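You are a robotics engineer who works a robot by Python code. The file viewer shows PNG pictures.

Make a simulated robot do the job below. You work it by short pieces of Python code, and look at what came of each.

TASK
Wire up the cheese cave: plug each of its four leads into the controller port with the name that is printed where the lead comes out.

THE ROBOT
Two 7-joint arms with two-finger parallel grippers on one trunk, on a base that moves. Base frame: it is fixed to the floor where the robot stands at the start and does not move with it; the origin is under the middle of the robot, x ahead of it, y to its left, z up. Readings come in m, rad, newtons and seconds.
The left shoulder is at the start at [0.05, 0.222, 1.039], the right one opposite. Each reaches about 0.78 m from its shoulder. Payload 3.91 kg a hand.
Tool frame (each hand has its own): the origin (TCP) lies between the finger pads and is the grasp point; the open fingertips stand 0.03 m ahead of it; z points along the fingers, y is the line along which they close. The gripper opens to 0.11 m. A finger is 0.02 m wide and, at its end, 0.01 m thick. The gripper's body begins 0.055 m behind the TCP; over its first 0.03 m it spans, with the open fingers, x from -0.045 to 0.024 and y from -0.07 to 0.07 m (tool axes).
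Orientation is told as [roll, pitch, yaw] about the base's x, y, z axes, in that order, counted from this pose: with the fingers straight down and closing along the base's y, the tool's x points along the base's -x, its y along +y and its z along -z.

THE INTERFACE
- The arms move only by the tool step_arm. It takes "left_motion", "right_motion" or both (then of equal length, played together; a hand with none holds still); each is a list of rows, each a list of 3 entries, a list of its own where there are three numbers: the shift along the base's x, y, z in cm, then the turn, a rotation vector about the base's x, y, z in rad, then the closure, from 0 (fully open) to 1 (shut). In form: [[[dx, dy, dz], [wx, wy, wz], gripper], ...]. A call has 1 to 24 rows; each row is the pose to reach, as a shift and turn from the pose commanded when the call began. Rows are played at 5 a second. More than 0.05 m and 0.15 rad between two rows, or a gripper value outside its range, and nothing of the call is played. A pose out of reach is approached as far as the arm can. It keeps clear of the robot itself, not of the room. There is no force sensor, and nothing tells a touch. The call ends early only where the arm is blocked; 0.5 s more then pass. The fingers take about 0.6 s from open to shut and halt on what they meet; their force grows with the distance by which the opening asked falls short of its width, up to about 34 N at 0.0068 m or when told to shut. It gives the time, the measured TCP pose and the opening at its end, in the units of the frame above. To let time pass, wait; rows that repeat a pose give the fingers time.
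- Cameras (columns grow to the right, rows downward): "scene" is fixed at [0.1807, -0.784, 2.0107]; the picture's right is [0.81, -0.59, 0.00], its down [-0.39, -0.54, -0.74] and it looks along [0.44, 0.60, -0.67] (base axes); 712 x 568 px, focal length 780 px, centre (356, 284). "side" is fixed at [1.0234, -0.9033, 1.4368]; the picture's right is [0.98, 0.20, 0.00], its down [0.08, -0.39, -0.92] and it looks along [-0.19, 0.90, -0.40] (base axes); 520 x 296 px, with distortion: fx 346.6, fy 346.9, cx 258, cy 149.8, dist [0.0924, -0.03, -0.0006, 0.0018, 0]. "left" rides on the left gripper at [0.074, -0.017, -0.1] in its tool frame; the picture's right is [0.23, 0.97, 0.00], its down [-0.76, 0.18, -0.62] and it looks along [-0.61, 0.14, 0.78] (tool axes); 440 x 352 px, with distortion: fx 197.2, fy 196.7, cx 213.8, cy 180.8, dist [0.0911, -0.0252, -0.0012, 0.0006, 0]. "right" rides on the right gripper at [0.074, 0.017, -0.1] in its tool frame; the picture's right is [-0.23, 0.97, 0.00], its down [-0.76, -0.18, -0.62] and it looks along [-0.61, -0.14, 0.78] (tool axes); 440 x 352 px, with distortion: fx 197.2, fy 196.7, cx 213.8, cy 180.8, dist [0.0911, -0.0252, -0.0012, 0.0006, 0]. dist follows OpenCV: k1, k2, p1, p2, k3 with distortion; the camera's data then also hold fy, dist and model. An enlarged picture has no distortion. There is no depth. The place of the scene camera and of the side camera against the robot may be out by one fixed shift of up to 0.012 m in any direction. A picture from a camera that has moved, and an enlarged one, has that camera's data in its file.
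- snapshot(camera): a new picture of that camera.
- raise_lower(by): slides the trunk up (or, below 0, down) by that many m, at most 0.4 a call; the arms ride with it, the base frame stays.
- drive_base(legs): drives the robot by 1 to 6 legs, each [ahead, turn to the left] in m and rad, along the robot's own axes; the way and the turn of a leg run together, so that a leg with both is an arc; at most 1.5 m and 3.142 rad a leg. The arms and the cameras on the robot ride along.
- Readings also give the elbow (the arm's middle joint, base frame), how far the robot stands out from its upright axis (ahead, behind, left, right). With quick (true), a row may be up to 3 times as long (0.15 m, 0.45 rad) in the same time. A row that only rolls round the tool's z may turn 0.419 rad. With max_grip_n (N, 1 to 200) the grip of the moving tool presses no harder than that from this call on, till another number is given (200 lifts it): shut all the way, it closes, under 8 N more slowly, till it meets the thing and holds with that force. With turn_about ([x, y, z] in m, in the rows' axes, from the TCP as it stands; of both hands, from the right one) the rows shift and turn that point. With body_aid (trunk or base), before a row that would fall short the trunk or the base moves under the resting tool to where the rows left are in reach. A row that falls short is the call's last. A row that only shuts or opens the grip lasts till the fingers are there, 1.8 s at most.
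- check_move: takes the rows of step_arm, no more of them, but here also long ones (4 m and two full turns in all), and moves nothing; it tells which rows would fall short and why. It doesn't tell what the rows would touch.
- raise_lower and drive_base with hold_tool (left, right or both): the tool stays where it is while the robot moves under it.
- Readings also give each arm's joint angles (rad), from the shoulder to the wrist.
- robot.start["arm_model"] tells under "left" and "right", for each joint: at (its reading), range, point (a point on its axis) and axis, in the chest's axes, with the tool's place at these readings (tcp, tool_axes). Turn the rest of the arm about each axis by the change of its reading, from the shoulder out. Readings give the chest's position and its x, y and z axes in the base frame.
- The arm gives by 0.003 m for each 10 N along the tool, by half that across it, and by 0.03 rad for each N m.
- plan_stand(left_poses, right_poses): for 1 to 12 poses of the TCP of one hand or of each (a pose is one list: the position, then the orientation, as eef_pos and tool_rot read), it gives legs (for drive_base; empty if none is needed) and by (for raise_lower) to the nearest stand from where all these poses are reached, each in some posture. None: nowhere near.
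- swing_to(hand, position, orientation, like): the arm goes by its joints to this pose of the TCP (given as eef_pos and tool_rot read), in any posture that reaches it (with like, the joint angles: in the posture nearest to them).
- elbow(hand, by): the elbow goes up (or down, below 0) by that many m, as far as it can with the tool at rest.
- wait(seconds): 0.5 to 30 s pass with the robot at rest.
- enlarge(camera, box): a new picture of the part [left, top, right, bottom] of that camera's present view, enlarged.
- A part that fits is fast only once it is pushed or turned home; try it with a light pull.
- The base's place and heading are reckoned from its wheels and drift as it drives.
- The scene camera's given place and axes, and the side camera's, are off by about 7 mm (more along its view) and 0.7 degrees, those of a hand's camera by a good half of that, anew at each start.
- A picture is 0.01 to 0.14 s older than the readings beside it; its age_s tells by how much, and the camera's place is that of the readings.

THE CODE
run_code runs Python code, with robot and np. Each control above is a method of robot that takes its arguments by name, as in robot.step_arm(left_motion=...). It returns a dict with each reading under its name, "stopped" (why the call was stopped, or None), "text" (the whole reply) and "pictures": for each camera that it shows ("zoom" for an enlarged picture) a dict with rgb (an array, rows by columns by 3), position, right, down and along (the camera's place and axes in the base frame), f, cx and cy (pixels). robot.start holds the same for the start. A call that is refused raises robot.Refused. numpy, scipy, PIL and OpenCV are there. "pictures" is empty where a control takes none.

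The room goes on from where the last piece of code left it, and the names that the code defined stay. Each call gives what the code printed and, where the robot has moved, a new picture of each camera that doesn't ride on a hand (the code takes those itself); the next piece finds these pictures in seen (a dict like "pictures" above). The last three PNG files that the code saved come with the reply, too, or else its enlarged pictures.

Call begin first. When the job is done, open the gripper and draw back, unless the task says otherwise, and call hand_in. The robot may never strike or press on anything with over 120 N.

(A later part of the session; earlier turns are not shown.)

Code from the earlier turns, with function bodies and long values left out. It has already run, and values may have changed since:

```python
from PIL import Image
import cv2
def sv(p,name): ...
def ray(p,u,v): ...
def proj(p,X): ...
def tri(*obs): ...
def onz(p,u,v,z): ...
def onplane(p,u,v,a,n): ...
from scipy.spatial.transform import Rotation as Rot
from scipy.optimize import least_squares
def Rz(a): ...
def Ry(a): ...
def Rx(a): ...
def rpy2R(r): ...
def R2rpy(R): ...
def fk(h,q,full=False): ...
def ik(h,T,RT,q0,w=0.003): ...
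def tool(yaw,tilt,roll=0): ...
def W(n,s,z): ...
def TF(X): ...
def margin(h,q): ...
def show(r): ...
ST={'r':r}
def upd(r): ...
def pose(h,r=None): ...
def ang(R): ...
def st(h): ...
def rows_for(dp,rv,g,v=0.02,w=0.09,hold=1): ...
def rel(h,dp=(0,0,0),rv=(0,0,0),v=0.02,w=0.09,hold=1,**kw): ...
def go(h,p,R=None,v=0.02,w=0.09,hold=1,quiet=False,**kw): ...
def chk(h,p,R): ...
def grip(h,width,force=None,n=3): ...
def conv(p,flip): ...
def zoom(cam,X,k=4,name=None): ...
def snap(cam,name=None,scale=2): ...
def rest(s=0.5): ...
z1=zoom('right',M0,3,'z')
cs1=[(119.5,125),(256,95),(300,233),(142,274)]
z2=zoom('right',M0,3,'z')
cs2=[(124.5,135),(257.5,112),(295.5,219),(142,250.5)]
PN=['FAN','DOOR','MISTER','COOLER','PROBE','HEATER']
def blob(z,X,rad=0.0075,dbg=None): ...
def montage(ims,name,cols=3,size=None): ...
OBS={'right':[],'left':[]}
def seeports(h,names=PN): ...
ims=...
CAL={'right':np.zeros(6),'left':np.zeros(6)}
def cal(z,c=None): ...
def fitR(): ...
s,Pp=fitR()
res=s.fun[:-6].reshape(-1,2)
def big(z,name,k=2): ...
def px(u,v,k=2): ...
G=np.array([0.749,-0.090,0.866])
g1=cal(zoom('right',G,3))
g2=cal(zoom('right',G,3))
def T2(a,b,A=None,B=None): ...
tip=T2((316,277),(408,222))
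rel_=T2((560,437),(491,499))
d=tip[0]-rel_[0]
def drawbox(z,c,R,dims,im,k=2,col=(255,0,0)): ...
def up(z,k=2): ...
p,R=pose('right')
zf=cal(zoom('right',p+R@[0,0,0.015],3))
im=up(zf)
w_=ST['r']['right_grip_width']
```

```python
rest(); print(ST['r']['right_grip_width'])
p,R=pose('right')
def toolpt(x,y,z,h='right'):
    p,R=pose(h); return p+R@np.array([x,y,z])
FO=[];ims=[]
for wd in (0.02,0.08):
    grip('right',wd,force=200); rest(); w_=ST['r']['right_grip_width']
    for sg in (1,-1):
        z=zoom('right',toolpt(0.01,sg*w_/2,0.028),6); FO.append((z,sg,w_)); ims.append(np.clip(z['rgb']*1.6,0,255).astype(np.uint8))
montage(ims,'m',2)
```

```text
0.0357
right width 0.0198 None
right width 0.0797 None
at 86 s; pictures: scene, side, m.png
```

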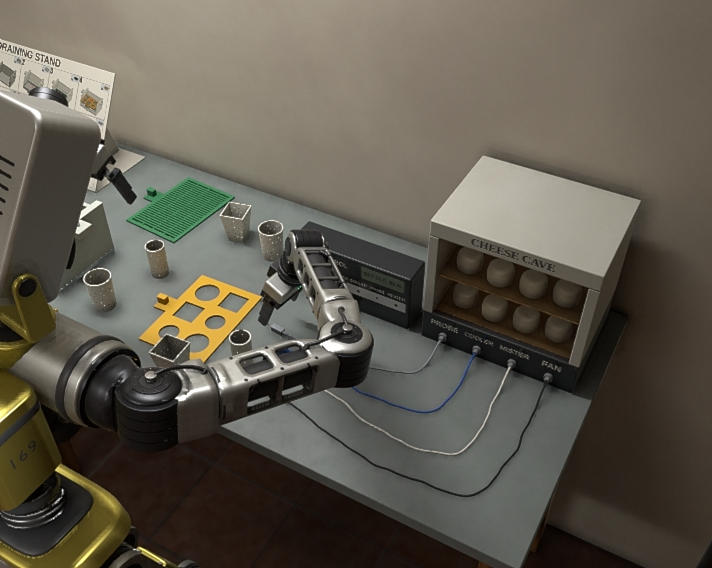

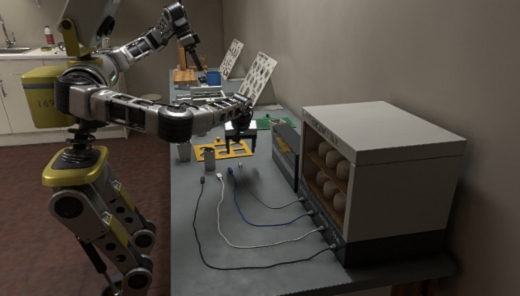

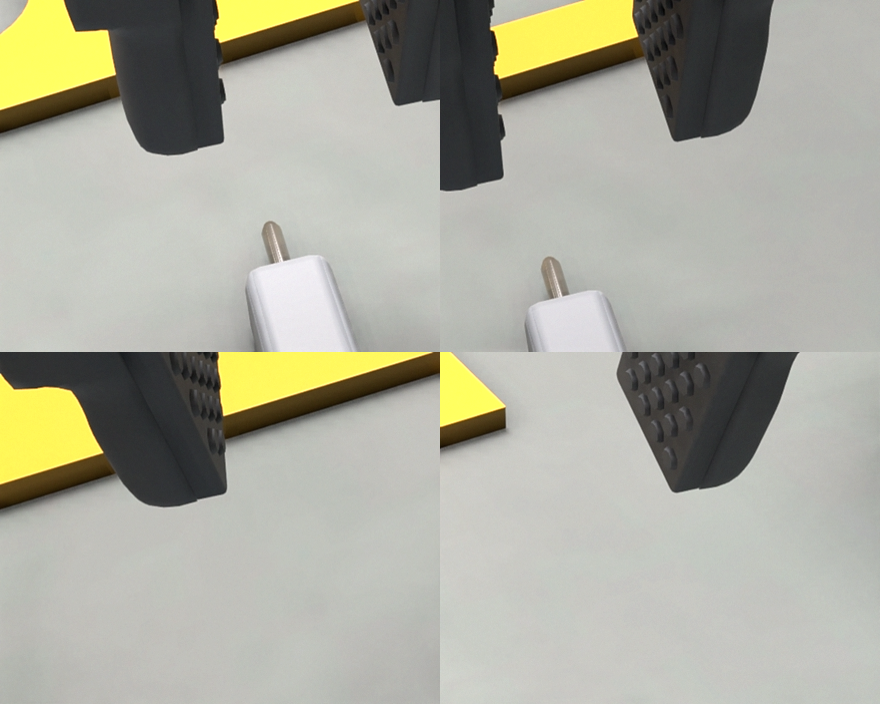

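```python
FU=[(224,143),(676-440,142),(227,492-352),(675-440,492-352)]
def viewid(z): return tuple(np.round(z['tool'][0],4))
def fit2():
    obs=[o for o in OBS['right'] if o[3]>5e-6]; vids=sorted({viewid(o[1]) for o in obs})
    def ports(x): return {n:np.array([x[6],x[7],x[8]])+Rz(x[9])@np.array([0,-x[10]*(i-2.5),0]) for i,n in enumerate(PN)}
    def f(x):
        Pp=ports(x); res=[]; E=x[14:].reshape(-1,6)
        for n,z,uv,A in obs:
            q=cal(z,x[:6]); e=E[vids.index(viewid(z))]; p=z['tool'][0]
            X=p+Rot.from_rotvec(e[3:]).apply(Pp[n]-p)+e[:3]
            res+=list((proj(q,X)-uv)/z['f']*np.linalg.norm(Pp[n]-q['position'])/0.00015)
        for (z,sg,w_),uv in zip(FO,FU):
            q=cal(z,x[:6]); p,R=z['tool']; X=p+R@[x[11],sg*(w_/2+x[13]),x[12]]
            res+=list((proj(q,X)-uv)/z['f']*0.14/0.0002)
        return np.r_[res,x[:3]/0.003,x[3:6]/0.006,(x[11]-0.009)/0.002,(x[12]-0.03)/0.002,(E/np.array([.0004]*3+[.002]*3)).ravel()]
    s=least_squares(f,np.r_[CAL['right'],0.884,-0.178,0.912,0,0.0435,0.01,0.029,0,np.zeros(6*len(vids))],loss='soft_l1',f_scale=2,x_scale=0.001,max_nfev=30)
    return s,ports(s.x),len(obs)
s,Pp,no=fit2(); print(s.x[:14]); print(Pp); print(s.fun[:2*no].std(),s.fun[2*no:2*no+8]); print(s.x[14:].reshape(-1,6)*1000)
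```

```text
[ 0.0017  0.0021  0.0021 -0.0036 -0.0006  0.0027  0.884  -0.1792  0.9121
  0.0028  0.0436  0.008   0.0291  0.0008]
{'FAN': array([ 0.8837, -0.0702,  0.9121]), 'DOOR': array([ 0.8838, -0.1138,  0.9121]), 'MISTER': array([ 0.8839, -0.1574,  0.9121]), 'COOLER': array([ 0.884 , -0.201 ,  0.9121]), 'PROBE': array([ 0.8842, -0.2446,  0.9121]), 'HEATER': array([ 0.8843, -0.2882,  0.9121])}
0.23320291934004694 [ 0.1188 -0.4879  0.0814 -0.4379 -0.0744  1.165  -0.2959 -0.0522]
[[-0.0502  0.4563 -0.1323  0.2089  0.4516  2.0147]
 [ 0.0628  0.2447  0.2097  0.2951 -0.6666  0.367 ]
 [ 0.1271  0.0924  0.4225  0.4398 -1.256  -0.1995]
 [ 0.3995  0.1274 -0.0091 -0.3591 -0.3946  0.5833]
 [-0.0562 -0.1955 -0.8566  0.4413  1.4114 -0.789 ]
 [-0.1766 -0.9525 -0.618   0.1566  1.2792 -1.85  ]
 [-0.1385 -0.1061  2.0894  1.7155 -1.1755  0.47  ]
 [-0.1541 -0.1677  0.2542 -1.501  -0.1798  0.4787]
 [ 0.3545 -0.0542  0.0352 -0.0643 -0.3882  0.1817]
 [-0.3313  0.2962 -0.4445  0.1969  0.7992  0.147 ]]
at 86 s; pictures: none, as the robot has not moved
```

```python
old=CAL['right'].copy()
def uncal(z,c):
    p,R=z['tool']; q=dict(z); dR=R@Rot.from_rotvec(c[3:]).as_matrix()@R.T
    q['position']=z['position']-R@c[:3]
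    for k in ['right','down','along']: q[k]=dR.T@z[k]
    return q
CAL['right']=s.x[:6].copy(); PORT=Pp; FY=0.1
g1=cal(uncal(g1,old)); g2=cal(uncal(g2,old))
tip=T2((316,277),(408,222)); rel_=T2((560,437),(491,499)); print(tip,rel_); d=tip[0]-rel_[0]; print(np.linalg.norm(d),np.degrees(np.arctan2(d[1],d[0])),np.degrees(np.arcsin(d[2]/np.linalg.norm(d))))
for nm,a_,b_ in [('FL',(349,320),(387,265)),('FR',(391,271),(459,249)),('BL',(476,408),(423,412)),('BR',(520,351),(508,388)),('BLbot',(484,448),(431,466))]: print(nm,T2(a_,b_))
def gpose(c,yaw,tilt,ztip):
    R=tool(yaw,tilt); return np.array([c[0],c[1],ztip])-R@[0,0,0.029],R
ax=np.array([np.cos(np.radians(83.1)),np.sin(np.radians(83.1)),0])
cG=tip[0]-ax*0.0262; print(cG)
grip('right',0.034)
p,R=gpose(cG+ax*0.002,83.1,22,0.875); go('right',p,R,v=0.012); rest(); go('right',p,R); rest(); st('right')
z=cal(zoom('right',cG,4)); im=up(z); drawbox(z,cG,Rz(np.radians(83.1)),[0.028,0.013,0.012],im); Image.fromarray(im).save('g1.png')
zs=zoom('side',cG+[0,0,0.01],8,'z'); zc=zoom('scene',cG+[0,0,0.01],8,'z2')
```

```text
(array([ 0.7514, -0.0604,  0.8609]), [0.0001, 0.0001]) (array([ 0.7457, -0.1109,  0.8601]), [0.0001, 0.0001])
0.05082731125752413 83.55049514155402 0.8174989283275313
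FL (array([ 0.7446, -0.0731,  0.8666]), [0.0004, 0.0004])
FR (array([ 0.7558, -0.0741,  0.8658]), [0.0, 0.0])
BL (array([ 0.7414, -0.0988,  0.8655]), [0.0006, 0.0006])
BR (array([ 0.7528, -0.1006,  0.866 ]), [0.0, 0.0])
BLbot (array([ 0.7411, -0.0993,  0.8543]), [0.0002, 0.0002])
[ 0.7483 -0.0864  0.8609]
right width 0.0341 None
right t 88.6 stop None [ 0.7467 -0.0947  0.9015] [83.21 21.89  0.05] w 0.0341 q [1.302, 0.553, -1.503, 1.396, 1.593, -1.154, -0.674] cz 1.183
right t 89.7 stop None [ 0.7484 -0.0961  0.902 ] [83.21 21.89  0.05] w 0.0341 q [1.302, 0.555, -1.501, 1.393, 1.595, -1.155, -0.677] cz 1.183
right t 90.2 stop None [ 0.7483 -0.096   0.9019] [83.21 21.89  0.05] w 0.0341 q [1.302, 0.555, -1.501, 1.393, 1.595, -1.155, -0.677] cz 1.183
at 90 s; pictures: scene, side, g1.png, z.png, z2.png
```

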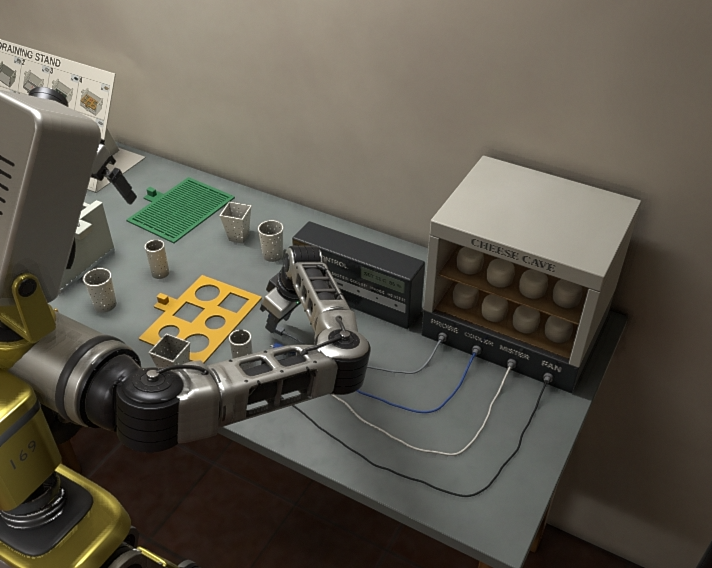

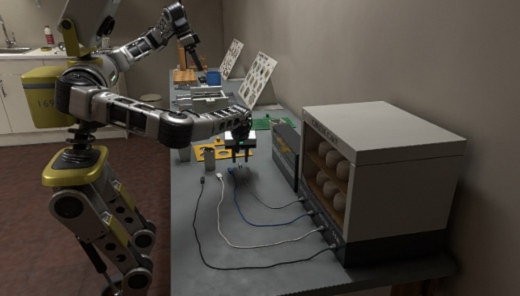

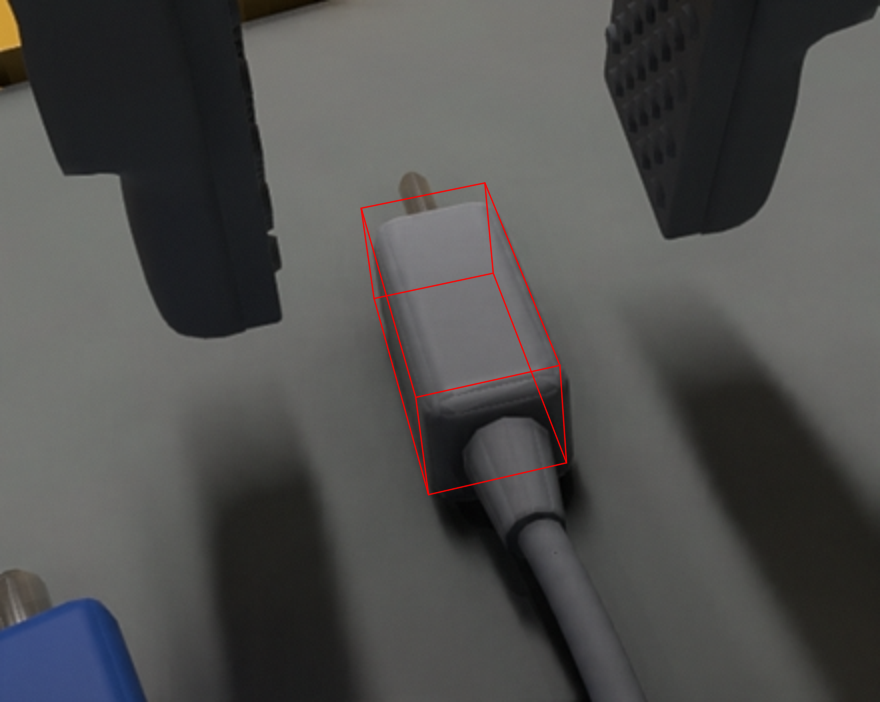

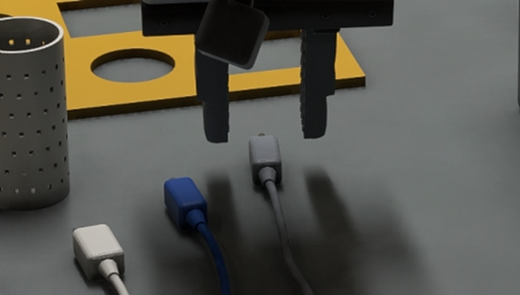

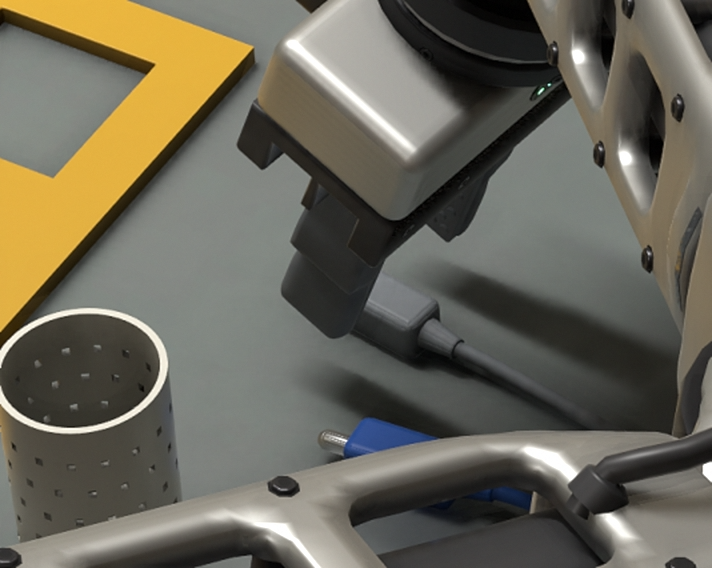

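```python
cG=cG+[0.0005,-0.0003,-0.0007]
p,R=gpose(cG,83.3,22,0.864); go('right',p,R,v=0.005,hold=2)
p,R=gpose(cG,83.3,22,0.859); go('right',p,R,v=0.003,hold=2); rest(); st('right'); print(p, toolpt(0,0,0.029))
z=cal(zoom('right',cG,4)); im=up(z); drawbox(z,cG,Rz(np.radians(83.3)),[0.028,0.013,0.012],im); Image.fromarray(im).save('g1.png')
zs=zoom('side',cG+[0,0,0.01],8,'z')
```

```text
right t 91.3 stop None [ 0.7477 -0.0962  0.8908] [83.1  22.06 -0.37] w 0.0341 q [1.279, 0.553, -1.503, 1.386, 1.581, -1.129, -0.688] cz 1.183
right t 92.2 stop None [ 0.7475 -0.0971  0.8856] [83.25 22.29  0.42] w 0.0341 q [1.267, 0.55, -1.501, 1.368, 1.59, -1.129, -0.705] cz 1.183
right t 92.7 stop None [ 0.7476 -0.0971  0.8856] [83.15 22.12  0.32] w 0.0341 q [1.269, 0.552, -1.501, 1.368, 1.59, -1.129, -0.705] cz 1.183
[ 0.7475 -0.0975  0.8859] [ 0.7487 -0.0863  0.8587]
at 93 s; pictures: scene, side, g1.png, z.png
```

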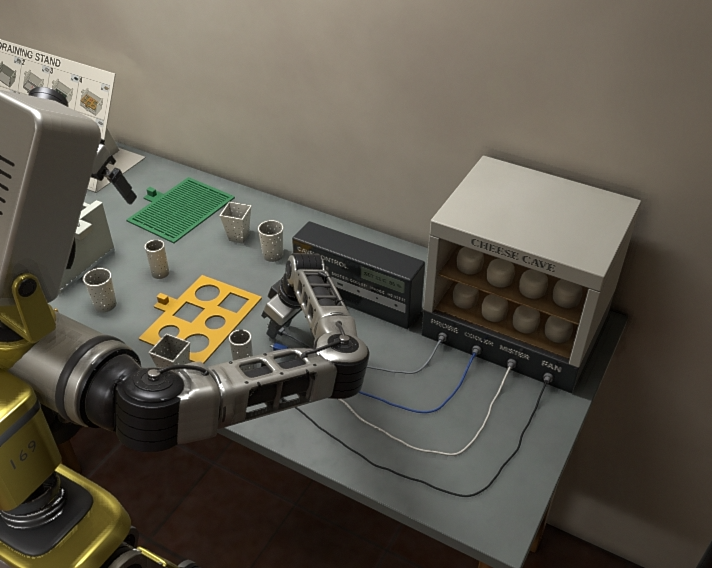

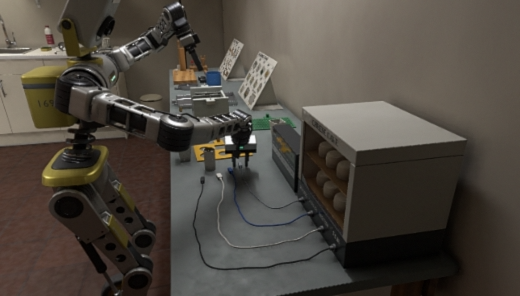

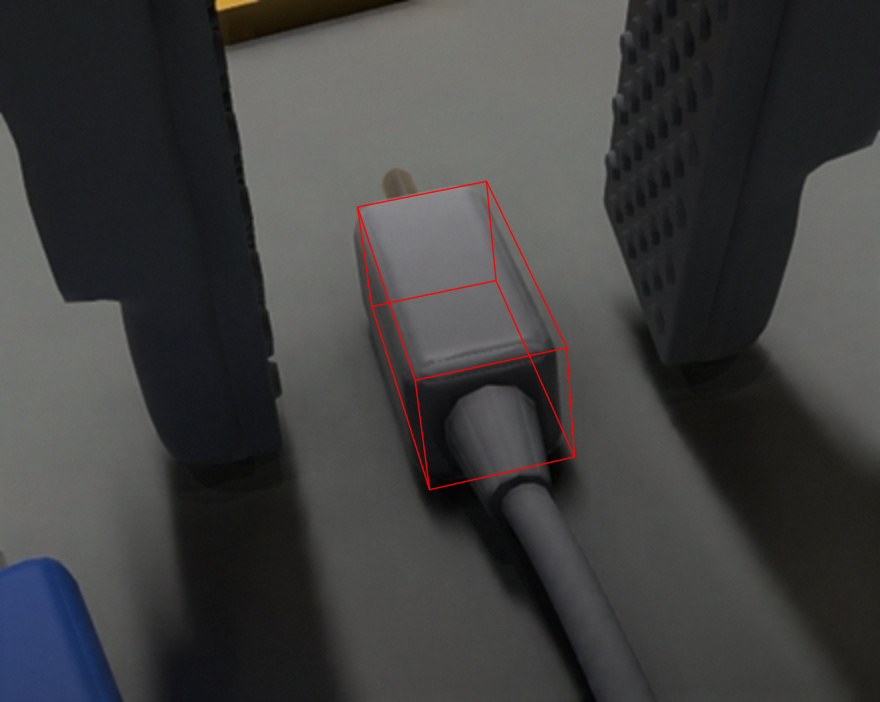

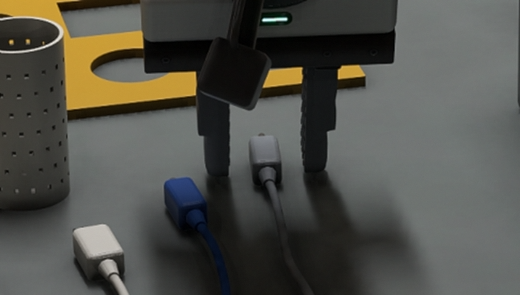

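```python
grip('right',0.02); grip('right',0.0,force=200,n=4); rest(); st('right')
zg0=cal(zoom('right',toolpt(0,0,0.028),4)); big(zg0,'g1')
rel('right',[0,0,0.015],v=0.005); rel('right',[0,-0.005,0.04],v=0.012); rest(); st('right')
zg1=cal(zoom('right',toolpt(0,0,0.028),4)); big(zg1,'g2'); a=snap('right','a')
```

```text
right width 0.0202 None
right width 0.0128 None
right t 95.4 stop None [ 0.7476 -0.0971  0.8856] [83.15 22.12  0.32] w 0.0128 q [1.269, 0.552, -1.501, 1.368, 1.59, -1.129, -0.705] cz 1.183
right t 98.3 stop None [ 0.7458 -0.1038  0.9412] [83.15 22.12  0.32] w 0.0128 q [1.356, 0.592, -1.47, 1.44, 1.637, -1.218, -0.661] cz 1.1842
at 98 s; pictures: scene, side, g1.png, g2.png, a.png
```

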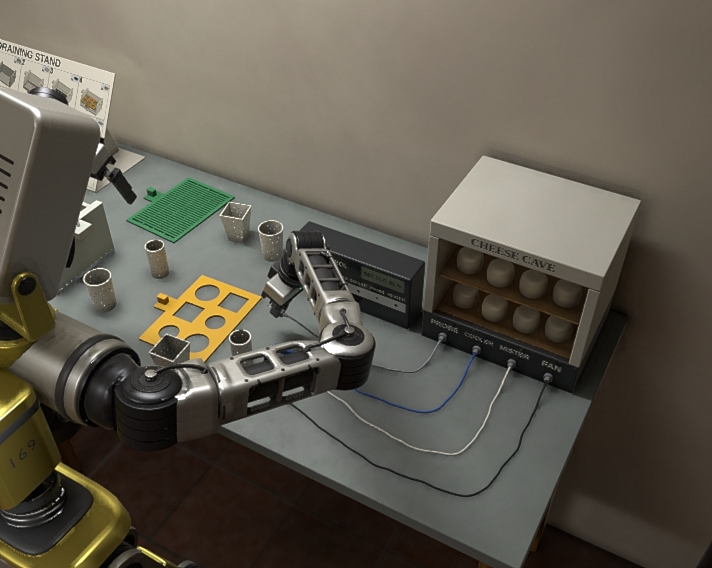

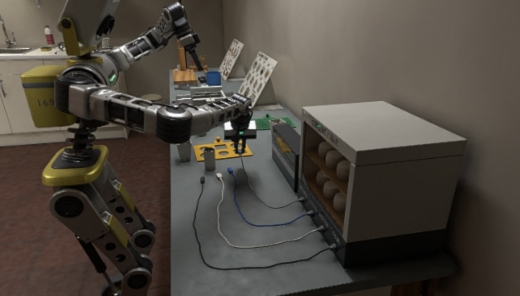

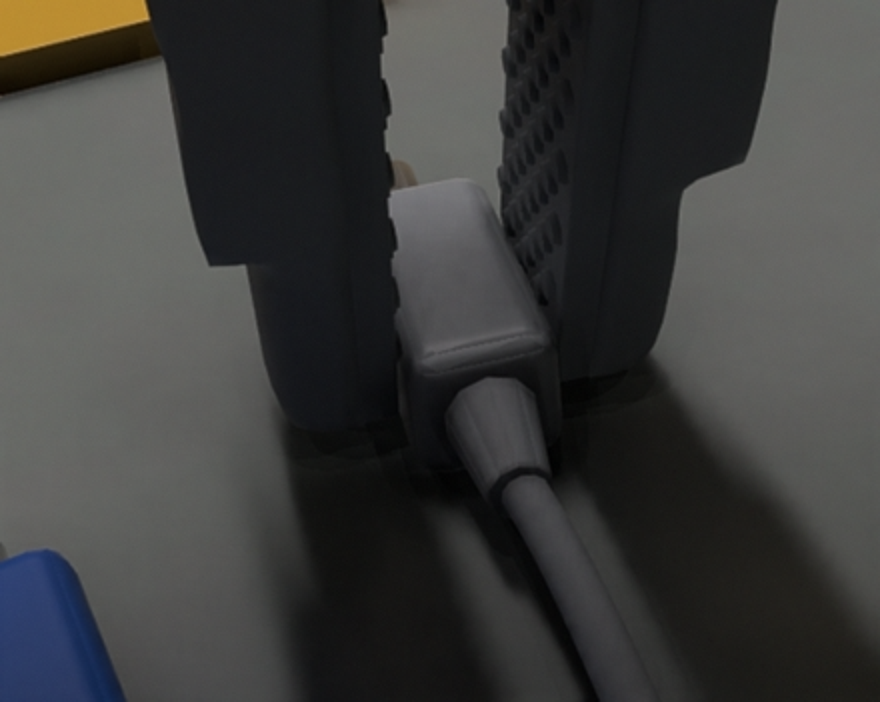

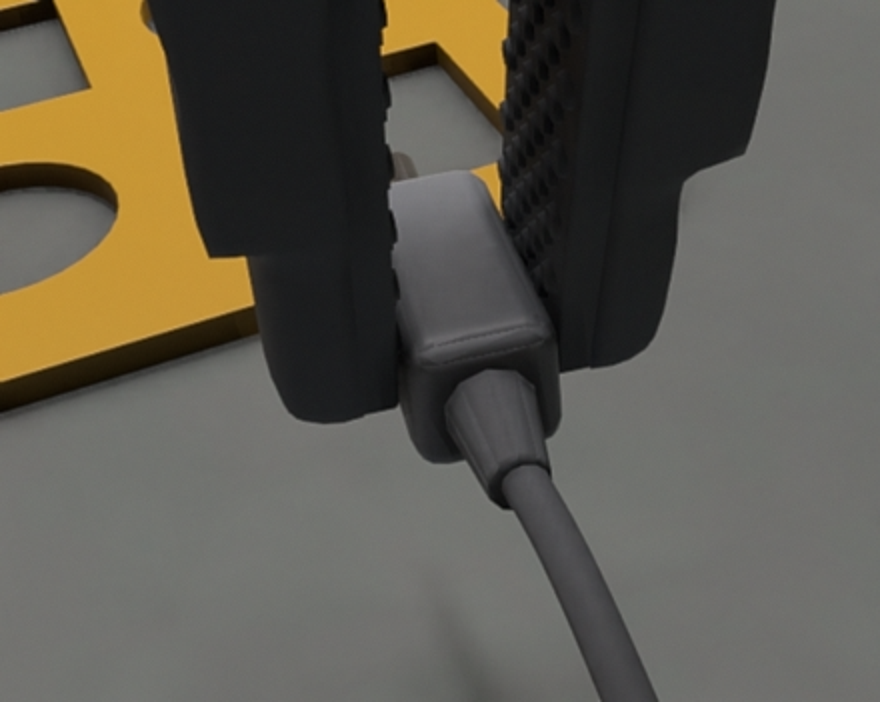

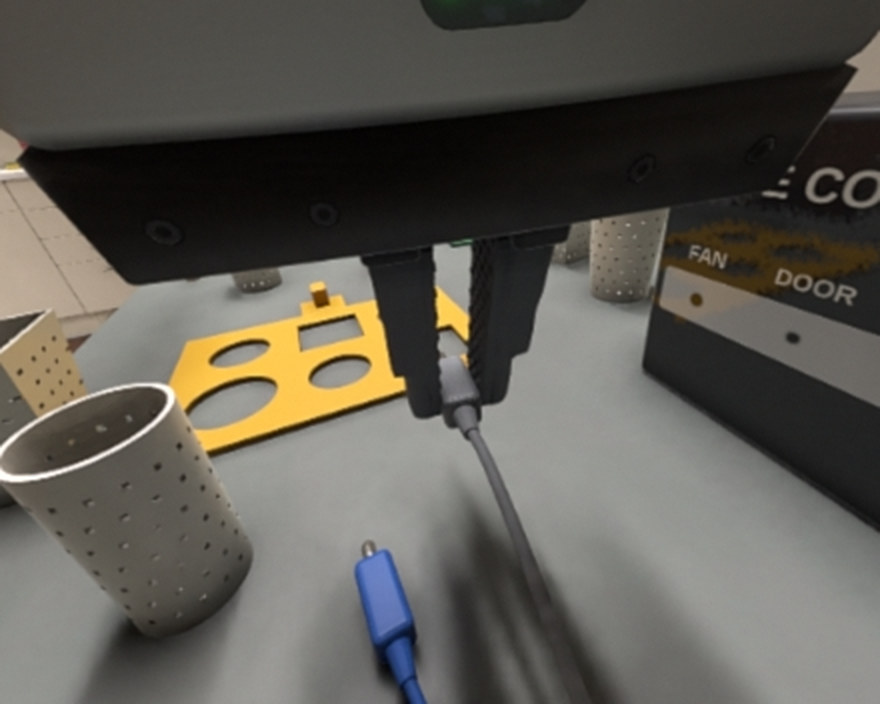

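```python
Rg=tool(83.15,22.12,0.32); pg=np.array([0.7476,-0.0971,0.8856])
ax=np.array([np.cos(np.radians(83.3)),np.sin(np.radians(83.3)),0])
TIP=Rg.T@(cG+ax*0.028-pg); TIP[1]=0; print(TIP)
def ppose(name,gap,tilt=22.1,yaw=None,roll=0,off=(0,0)):
    yaw=FY if yaw is None else yaw; R=tool(yaw,tilt,roll)
    return PORT[name]+[-gap,off[0],off[1]]-R@TIP,R
go('right',[0.77,-0.19,0.95],tool(45,22),v=0.012,w=0.06)
p,R=ppose('PROBE',0.03); go('right',p,R,v=0.012,w=0.06); rest()
a=snap('right','a')
print(chk('left',[0.76,0.05,1.05],tool(-60,45)))
```

```text
[-0.026  0.     0.038]
right t 101.2 stop None [ 0.7728 -0.189   0.9486] [44.97 22.   -0.16] w 0.0128 q [1.37, 0.791, -1.485, 1.555, 1.44, -1.127, -0.033] cz 1.1878
right t 104.3 stop None [ 0.8139 -0.2444  0.9373] [ 0.13 22.06 -0.11] w 0.0128 q [1.375, 0.738, -1.517, 1.426, 1.18, -1.182, 0.744] cz 1.1882
every row is in reach
at 105 s; pictures: scene, side, a.png
```

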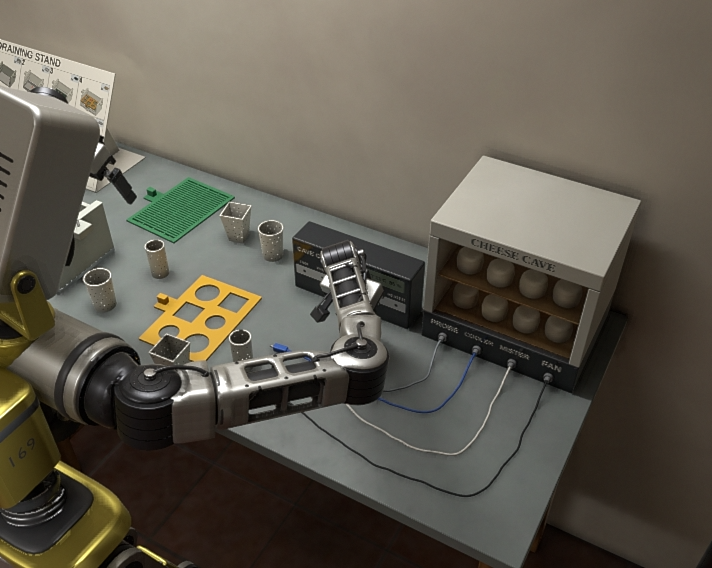

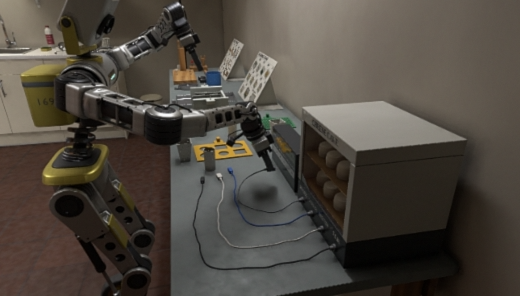

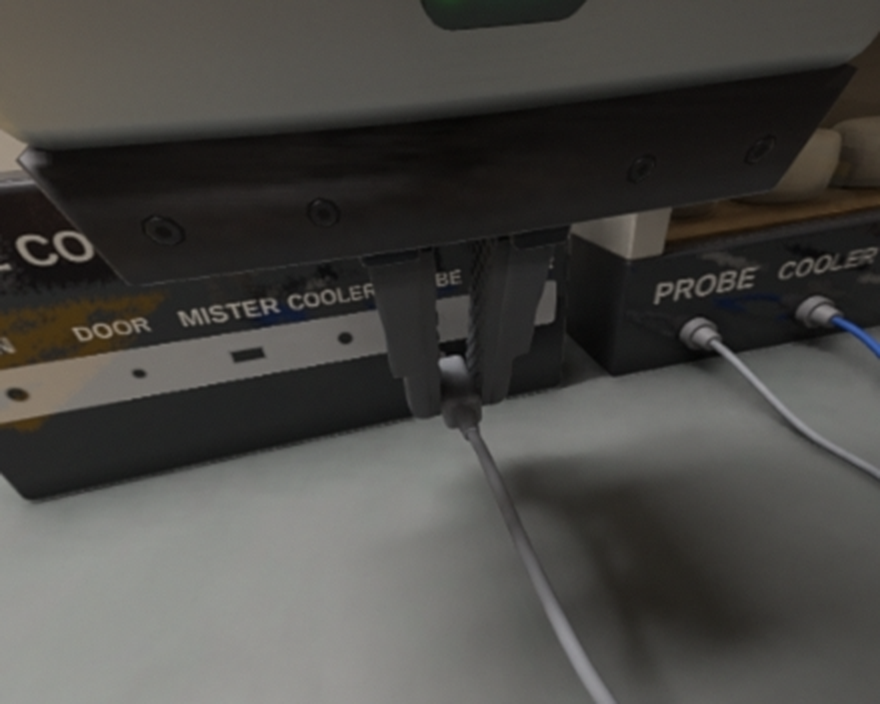

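```python
go('left',[0.76,0.05,1.07],tool(-60,45),v=0.02,w=0.08); 
print(chk('left',[0.785,-0.07,0.96],tool(-65,55)))
a=snap('left','a')
```

```text
left t 108.3 stop None [0.7591 0.0503 1.0681] [-59.82  45.15   0.  ] w 0.1101 q [1.396, 0.695, -1.279, 1.721, 1.499, -0.979, -0.049] cz 1.185
every row is in reach
at 108 s; pictures: scene, side, a.png
```

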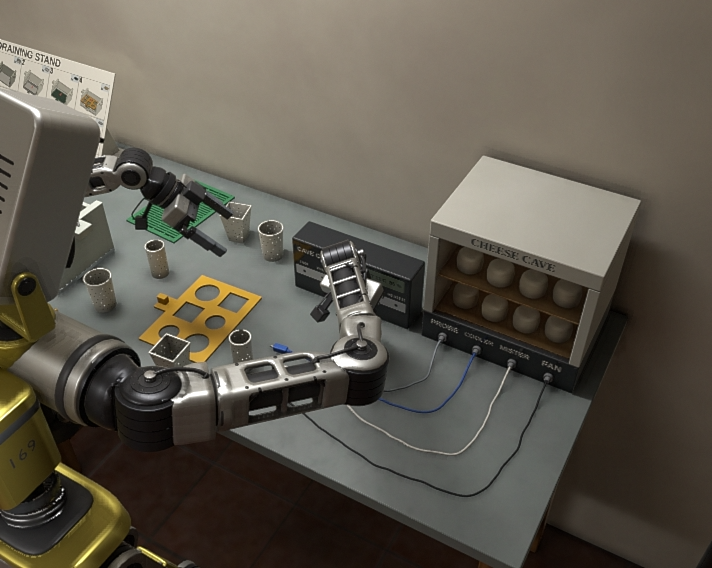

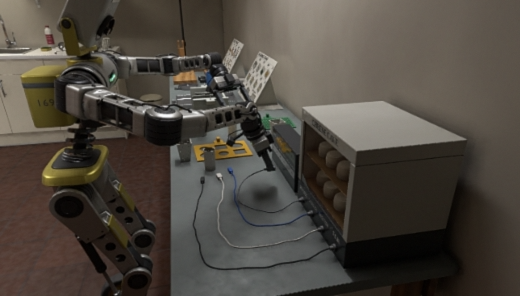

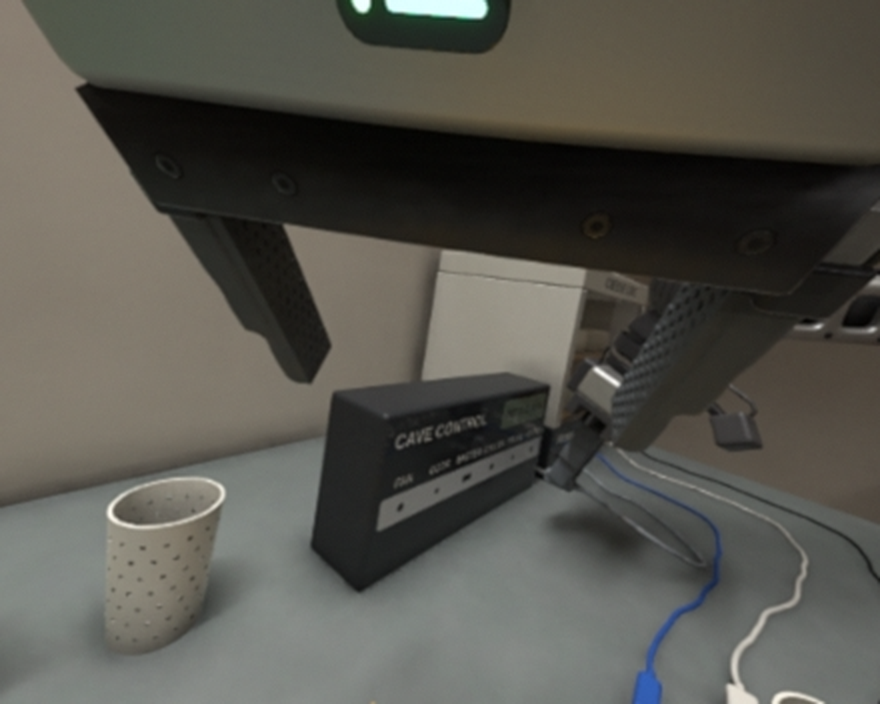

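```python
go('left',[0.78,-0.07,0.96],tool(-65,55),v=0.015,w=0.08); rest(); st('right')
a=snap('left','a'); ims=seeports('left')
p,R=pose('right'); zl=zoom('left',p+R@TIP+[-0.005,0,0],6); big(zl,'g1')
for n,z,uv,A in OBS['left']: print(n,(proj(z,PORT[n])-uv)/z['f']*np.linalg.norm(PORT[n]-z['position'])*1000,A*1e6)
montage(ims,'m',3)
```

```text
left t 111.0 stop None [ 0.782  -0.0708  0.9611] [-64.92  54.72   0.2 ] w 0.1101 q [1.168, 0.358, -1.354, 1.41, 1.347, -0.628, -0.199] cz 1.1861
right t 111.5 stop None [ 0.8137 -0.2445  0.9374] [ 0.3  22.06 -0.11] w 0.0128 q [1.381, 0.74, -1.515, 1.429, 1.182, -1.187, 0.742] cz 1.1861
FAN [-4.3163  1.8266] 41.3074994455356
DOOR [-4.0775  1.862 ] 14.351050591815177
MISTER [-3.8799  1.9459] 54.066714858535285
COOLER [-3.9429  2.1611] 21.20877812114562
PROBE [-3.9026  2.275 ] 9.0601531517663
HEATER [-3.9678  2.5474] 15.795128441101596
at 112 s; pictures: scene, side, a.png, g1.png, m.png
```

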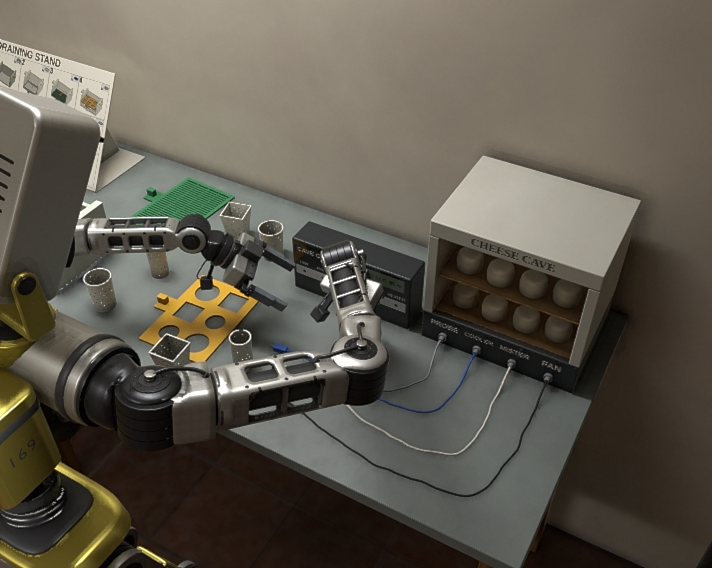

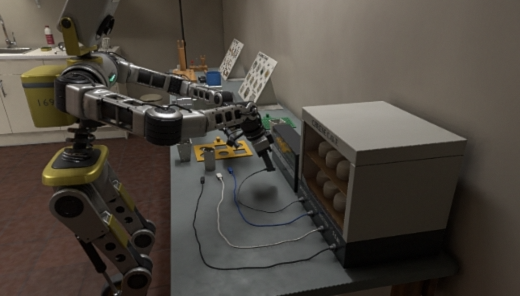

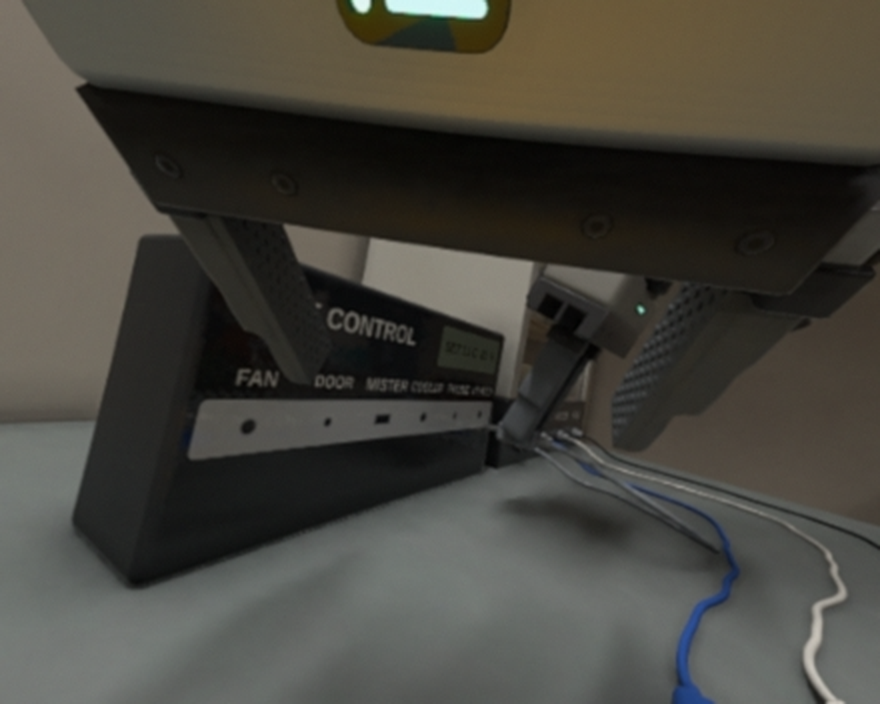

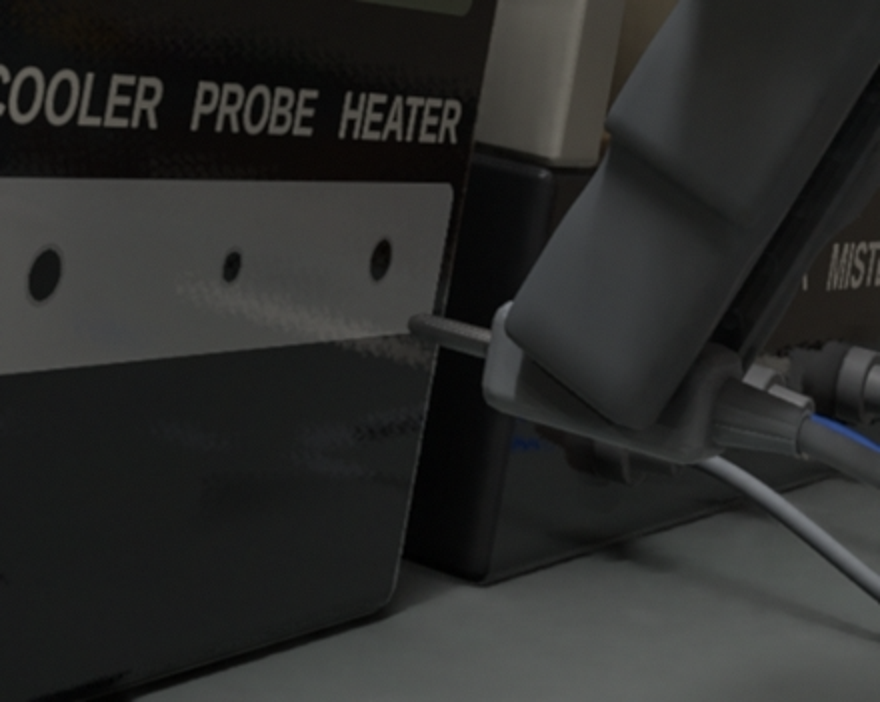

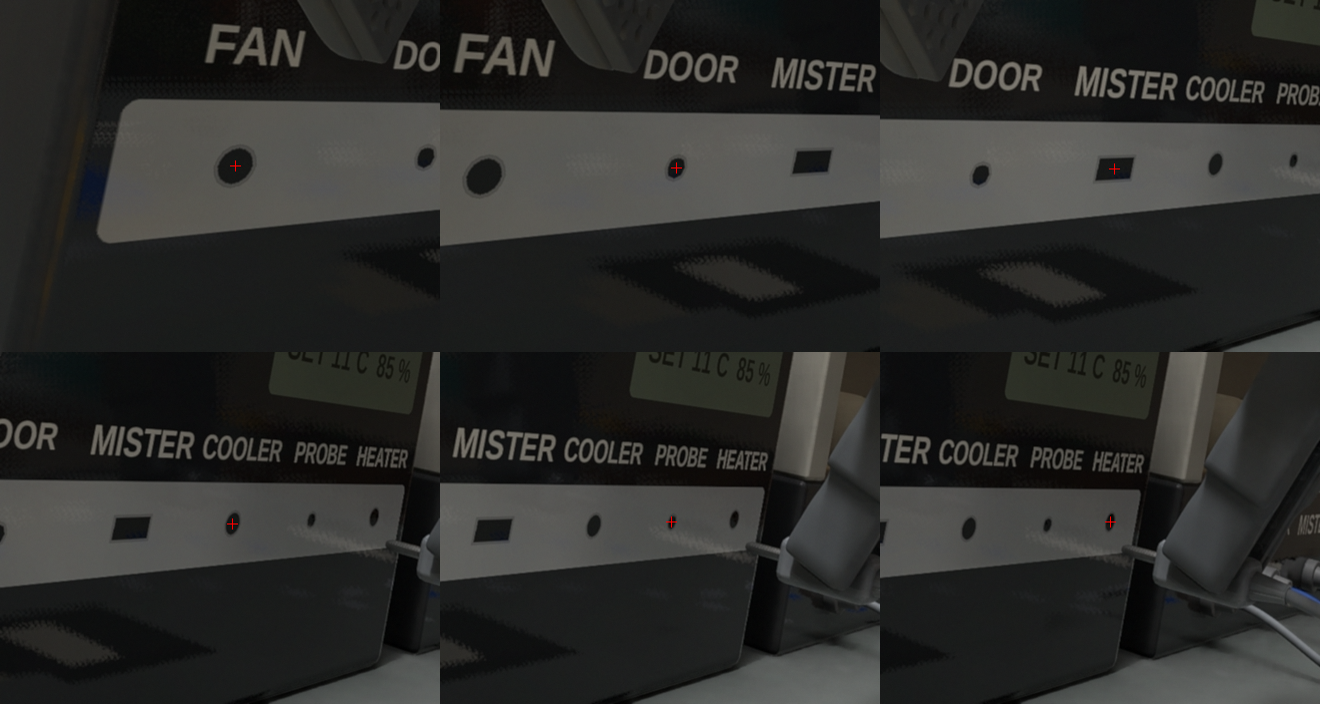

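```python
def lockfit(h,obs,sp=0.001,sr=0.002):
    def f(x):
        res=[]
        for n,z,uv,A in obs:
            q=cal(z,CAL[h]+x); res+=list((proj(q,PORT[n])-uv)/z['f']*np.linalg.norm(PORT[n]-q['position'])/0.0001)
        return np.r_[res,x[:3]/sp,x[3:]/sr]
    s=least_squares(f,np.zeros(6),loss='soft_l1',f_scale=2,x_scale=0.001); return s.x,s.fun[:-6].reshape(-1,2)*0.1
x,res=lockfit('left',OBS['left'],0.003,0.006); print(x,res); CAL['left']=x
def lock(h,names,verbose=True):
    obs=[]
    for n in names:
        p=cal(snap(h)); u,v=proj(p,PORT[n])
        if not(20<u<420 and 15<v<337): continue
        z=zoom(h,PORT[n],6); b=blob(cal(z),PORT[n])
        if b is not None and b[0]<0.0035 and b[2]>5e-6: obs.append((n,z,b[1],b[2]))
    x,res=lockfit(h,obs)
    if verbose: print('lock',h,[o[0] for o in obs],(x*1000).round(2),'res mm',np.abs(res).max().round(2) if len(obs) else None)
    return CAL[h]+x
def mark(im,z,X,col=(255,0,0),k=2,r=None):
    uv=(proj(z,X)+0.5)*k-0.5
    if r: cv2.circle(im,tuple(np.round(uv*16).astype(int)),int(16*k*r*z['f']/((X-z['position'])@z['along'])),col,1,cv2.LINE_AA,4)
    else: cv2.drawMarker(im,tuple(np.round(uv).astype(int)),col,cv2.MARKER_CROSS,9,1)
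cr=lock('right',['DOOR','MISTER','COOLER']); cl=lock('left',PN)
p,R=pose('right'); zr=cal(zoom('right',p+R@TIP+[-0.01,0,0],6),cr); zl_=cal(zl,cl)
im=np.clip(up(zr)*1.6,0,255).astype(np.uint8); Image.fromarray(im).save('g2.png')
```

```text
[ 0.0015  0.003   0.0006 -0.0013  0.0042  0.0005] [[ 0.0156  0.0272]
 [-0.0387 -0.0063]
 [ 0.043  -0.0446]
 [-0.0452  0.017 ]
 [ 0.018  -0.0415]
 [ 0.0029  0.0463]]
lock right ['DOOR', 'MISTER', 'COOLER'] [ 0.22  0.27 -1.    0.32 -0.33 -1.41] res mm 0.04
lock left ['FAN', 'DOOR', 'MISTER', 'COOLER', 'PROBE', 'HEATER'] [ 0.04 -0.01 -0.    0.12 -0.16 -0.04] res mm 0.04
at 112 s; pictures: g2.png
```

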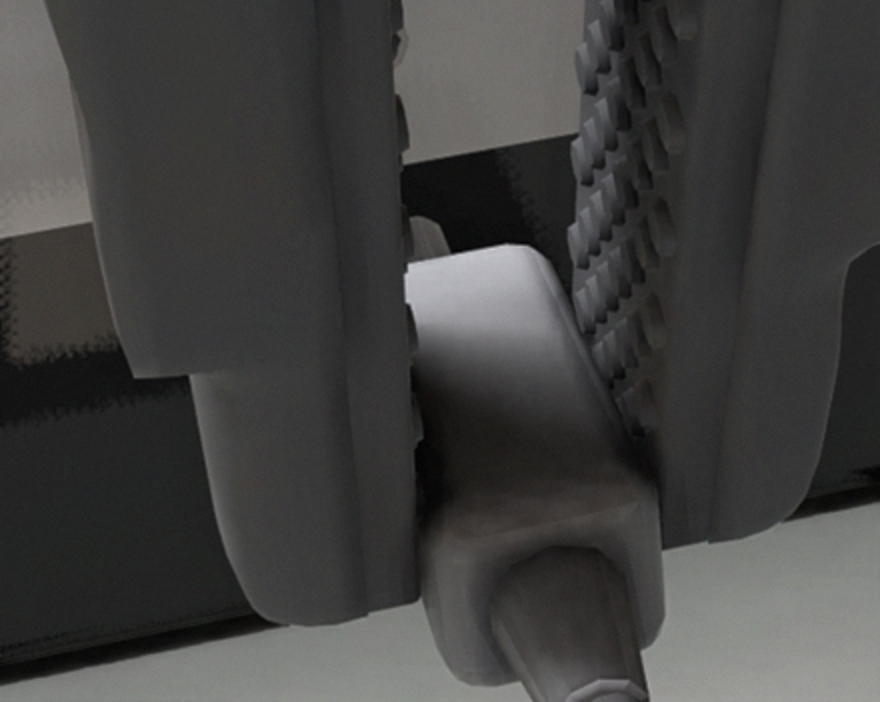

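```python
tp=tri((zr,*px(420,241)),(zl_,*px(419,324))); print(tp, tp[0]-PORT['PROBE'])
tl=tri((zr,*px(607,718)),(zl_,*px(803,434))); print(tl); d=tp[0]-tl[0]; print(np.linalg.norm(d),np.degrees(np.arctan2(d[1],d[0])),np.degrees(np.arcsin(d[2]/np.linalg.norm(d))))
def lockedtool(h,c):
    p,R=pose(h); x=c-CAL[h]; cam=np.array([0.074,0.017 if h=='right' else -0.017,-0.1])+CAL[h][:3]
    dR=Rot.from_rotvec(x[3:]).as_matrix(); R2=R@dR
    return p+R@(cam+x[:3])-R2@cam,R2
p2,R2=lockedtool('right',cr); print(p2-pose('right')[0]); print('tip centre in tool',R2.T@(tp[0]-p2),'pred',TIP)
```

```text
(array([ 0.8533, -0.2428,  0.9116]), [0.0002, 0.0002]) [-0.0308  0.0018 -0.0005]
(array([ 0.8017, -0.2435,  0.9114]), [0.0002, 0.0002])
0.05160259044144518 0.7406512016444159 0.12780867929063952
[-0.0005  0.0003  0.0009]
tip centre in tool [-0.0271  0.0012  0.0399] pred [-0.026  0.     0.038]
at 112 s; pictures: none, as the robot has not moved
```

```python
rel('right',[0.022,-0.0015,0.0005],v=0.006,hold=2); rest(); st('right')
TIPC=R2.T@(tp[0]-p2); AXT=R2.T@d/np.linalg.norm(d)
def views(port,rn,dims=(0.028,0.013,0.012),pin=0.0122,r=0.00175,draw=True):
    global zr,zl_,cr,cl
    cr=lock('right',rn); cl=lock('left',PN); p2,R2=lockedtool('right',cr); X=p2+R2@TIPC; a=R2@AXT
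    print('pred tip-port mm',((X-PORT[port])*1000).round(2),'yaw',np.degrees(np.arctan2(a[1],a[0])).round(2),'pitch',np.degrees(np.arcsin(a[2])).round(2))
    zr=cal(zoom('right',X+[-0.014,0,0],6),cr); zl_=cal(zoom('left',X+[-0.008,0,0],6),cl)
    b=R2[:,1]-a*(a@R2[:,1]); b/=np.linalg.norm(b); Rp=np.c_[a,b,np.cross(a,b)]
    for z,nm in ((zr,'g1'),(zl_,'g2')):
        im=np.clip(up(z)*1.6,0,255).astype(np.uint8)
        if draw:
            drawbox(z,X-a*(pin+dims[0]/2),Rp,dims,im)
            if np.isscalar(r): mark(im,z,X,r=r)
            else: drawbox(z,X-a*pin/2,Rp,[pin,r[0],r[1]],im,col=(255,255,0))
            mark(im,z,PORT[port],(0,255,0))
        Image.fromarray(im).save(nm+'.png')
    return X-PORT[port]
e=views('PROBE',['DOOR','MISTER','COOLER'])
```

```text
right t 113.3 stop None [ 0.8372 -0.2462  0.9383] [ 0.3  22.06 -0.11] w 0.0128 q [1.382, 0.675, -1.499, 1.297, 1.204, -1.175, 0.667] cz 1.1861
lock right ['DOOR', 'COOLER'] [ 0.28  1.63 -0.31 -0.22  0.02 -1.53] res mm 0.03
lock left ['FAN', 'DOOR', 'MISTER', 'COOLER', 'PROBE'] [ 0.06 -0.06  0.01 -0.35 -0.02 -0.32] res mm 0.06
pred tip-port mm [-7.23  1.56 -0.37] yaw 0.76 pitch 0.11
at 113 s; pictures: scene, side, g1.png, g2.png
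```

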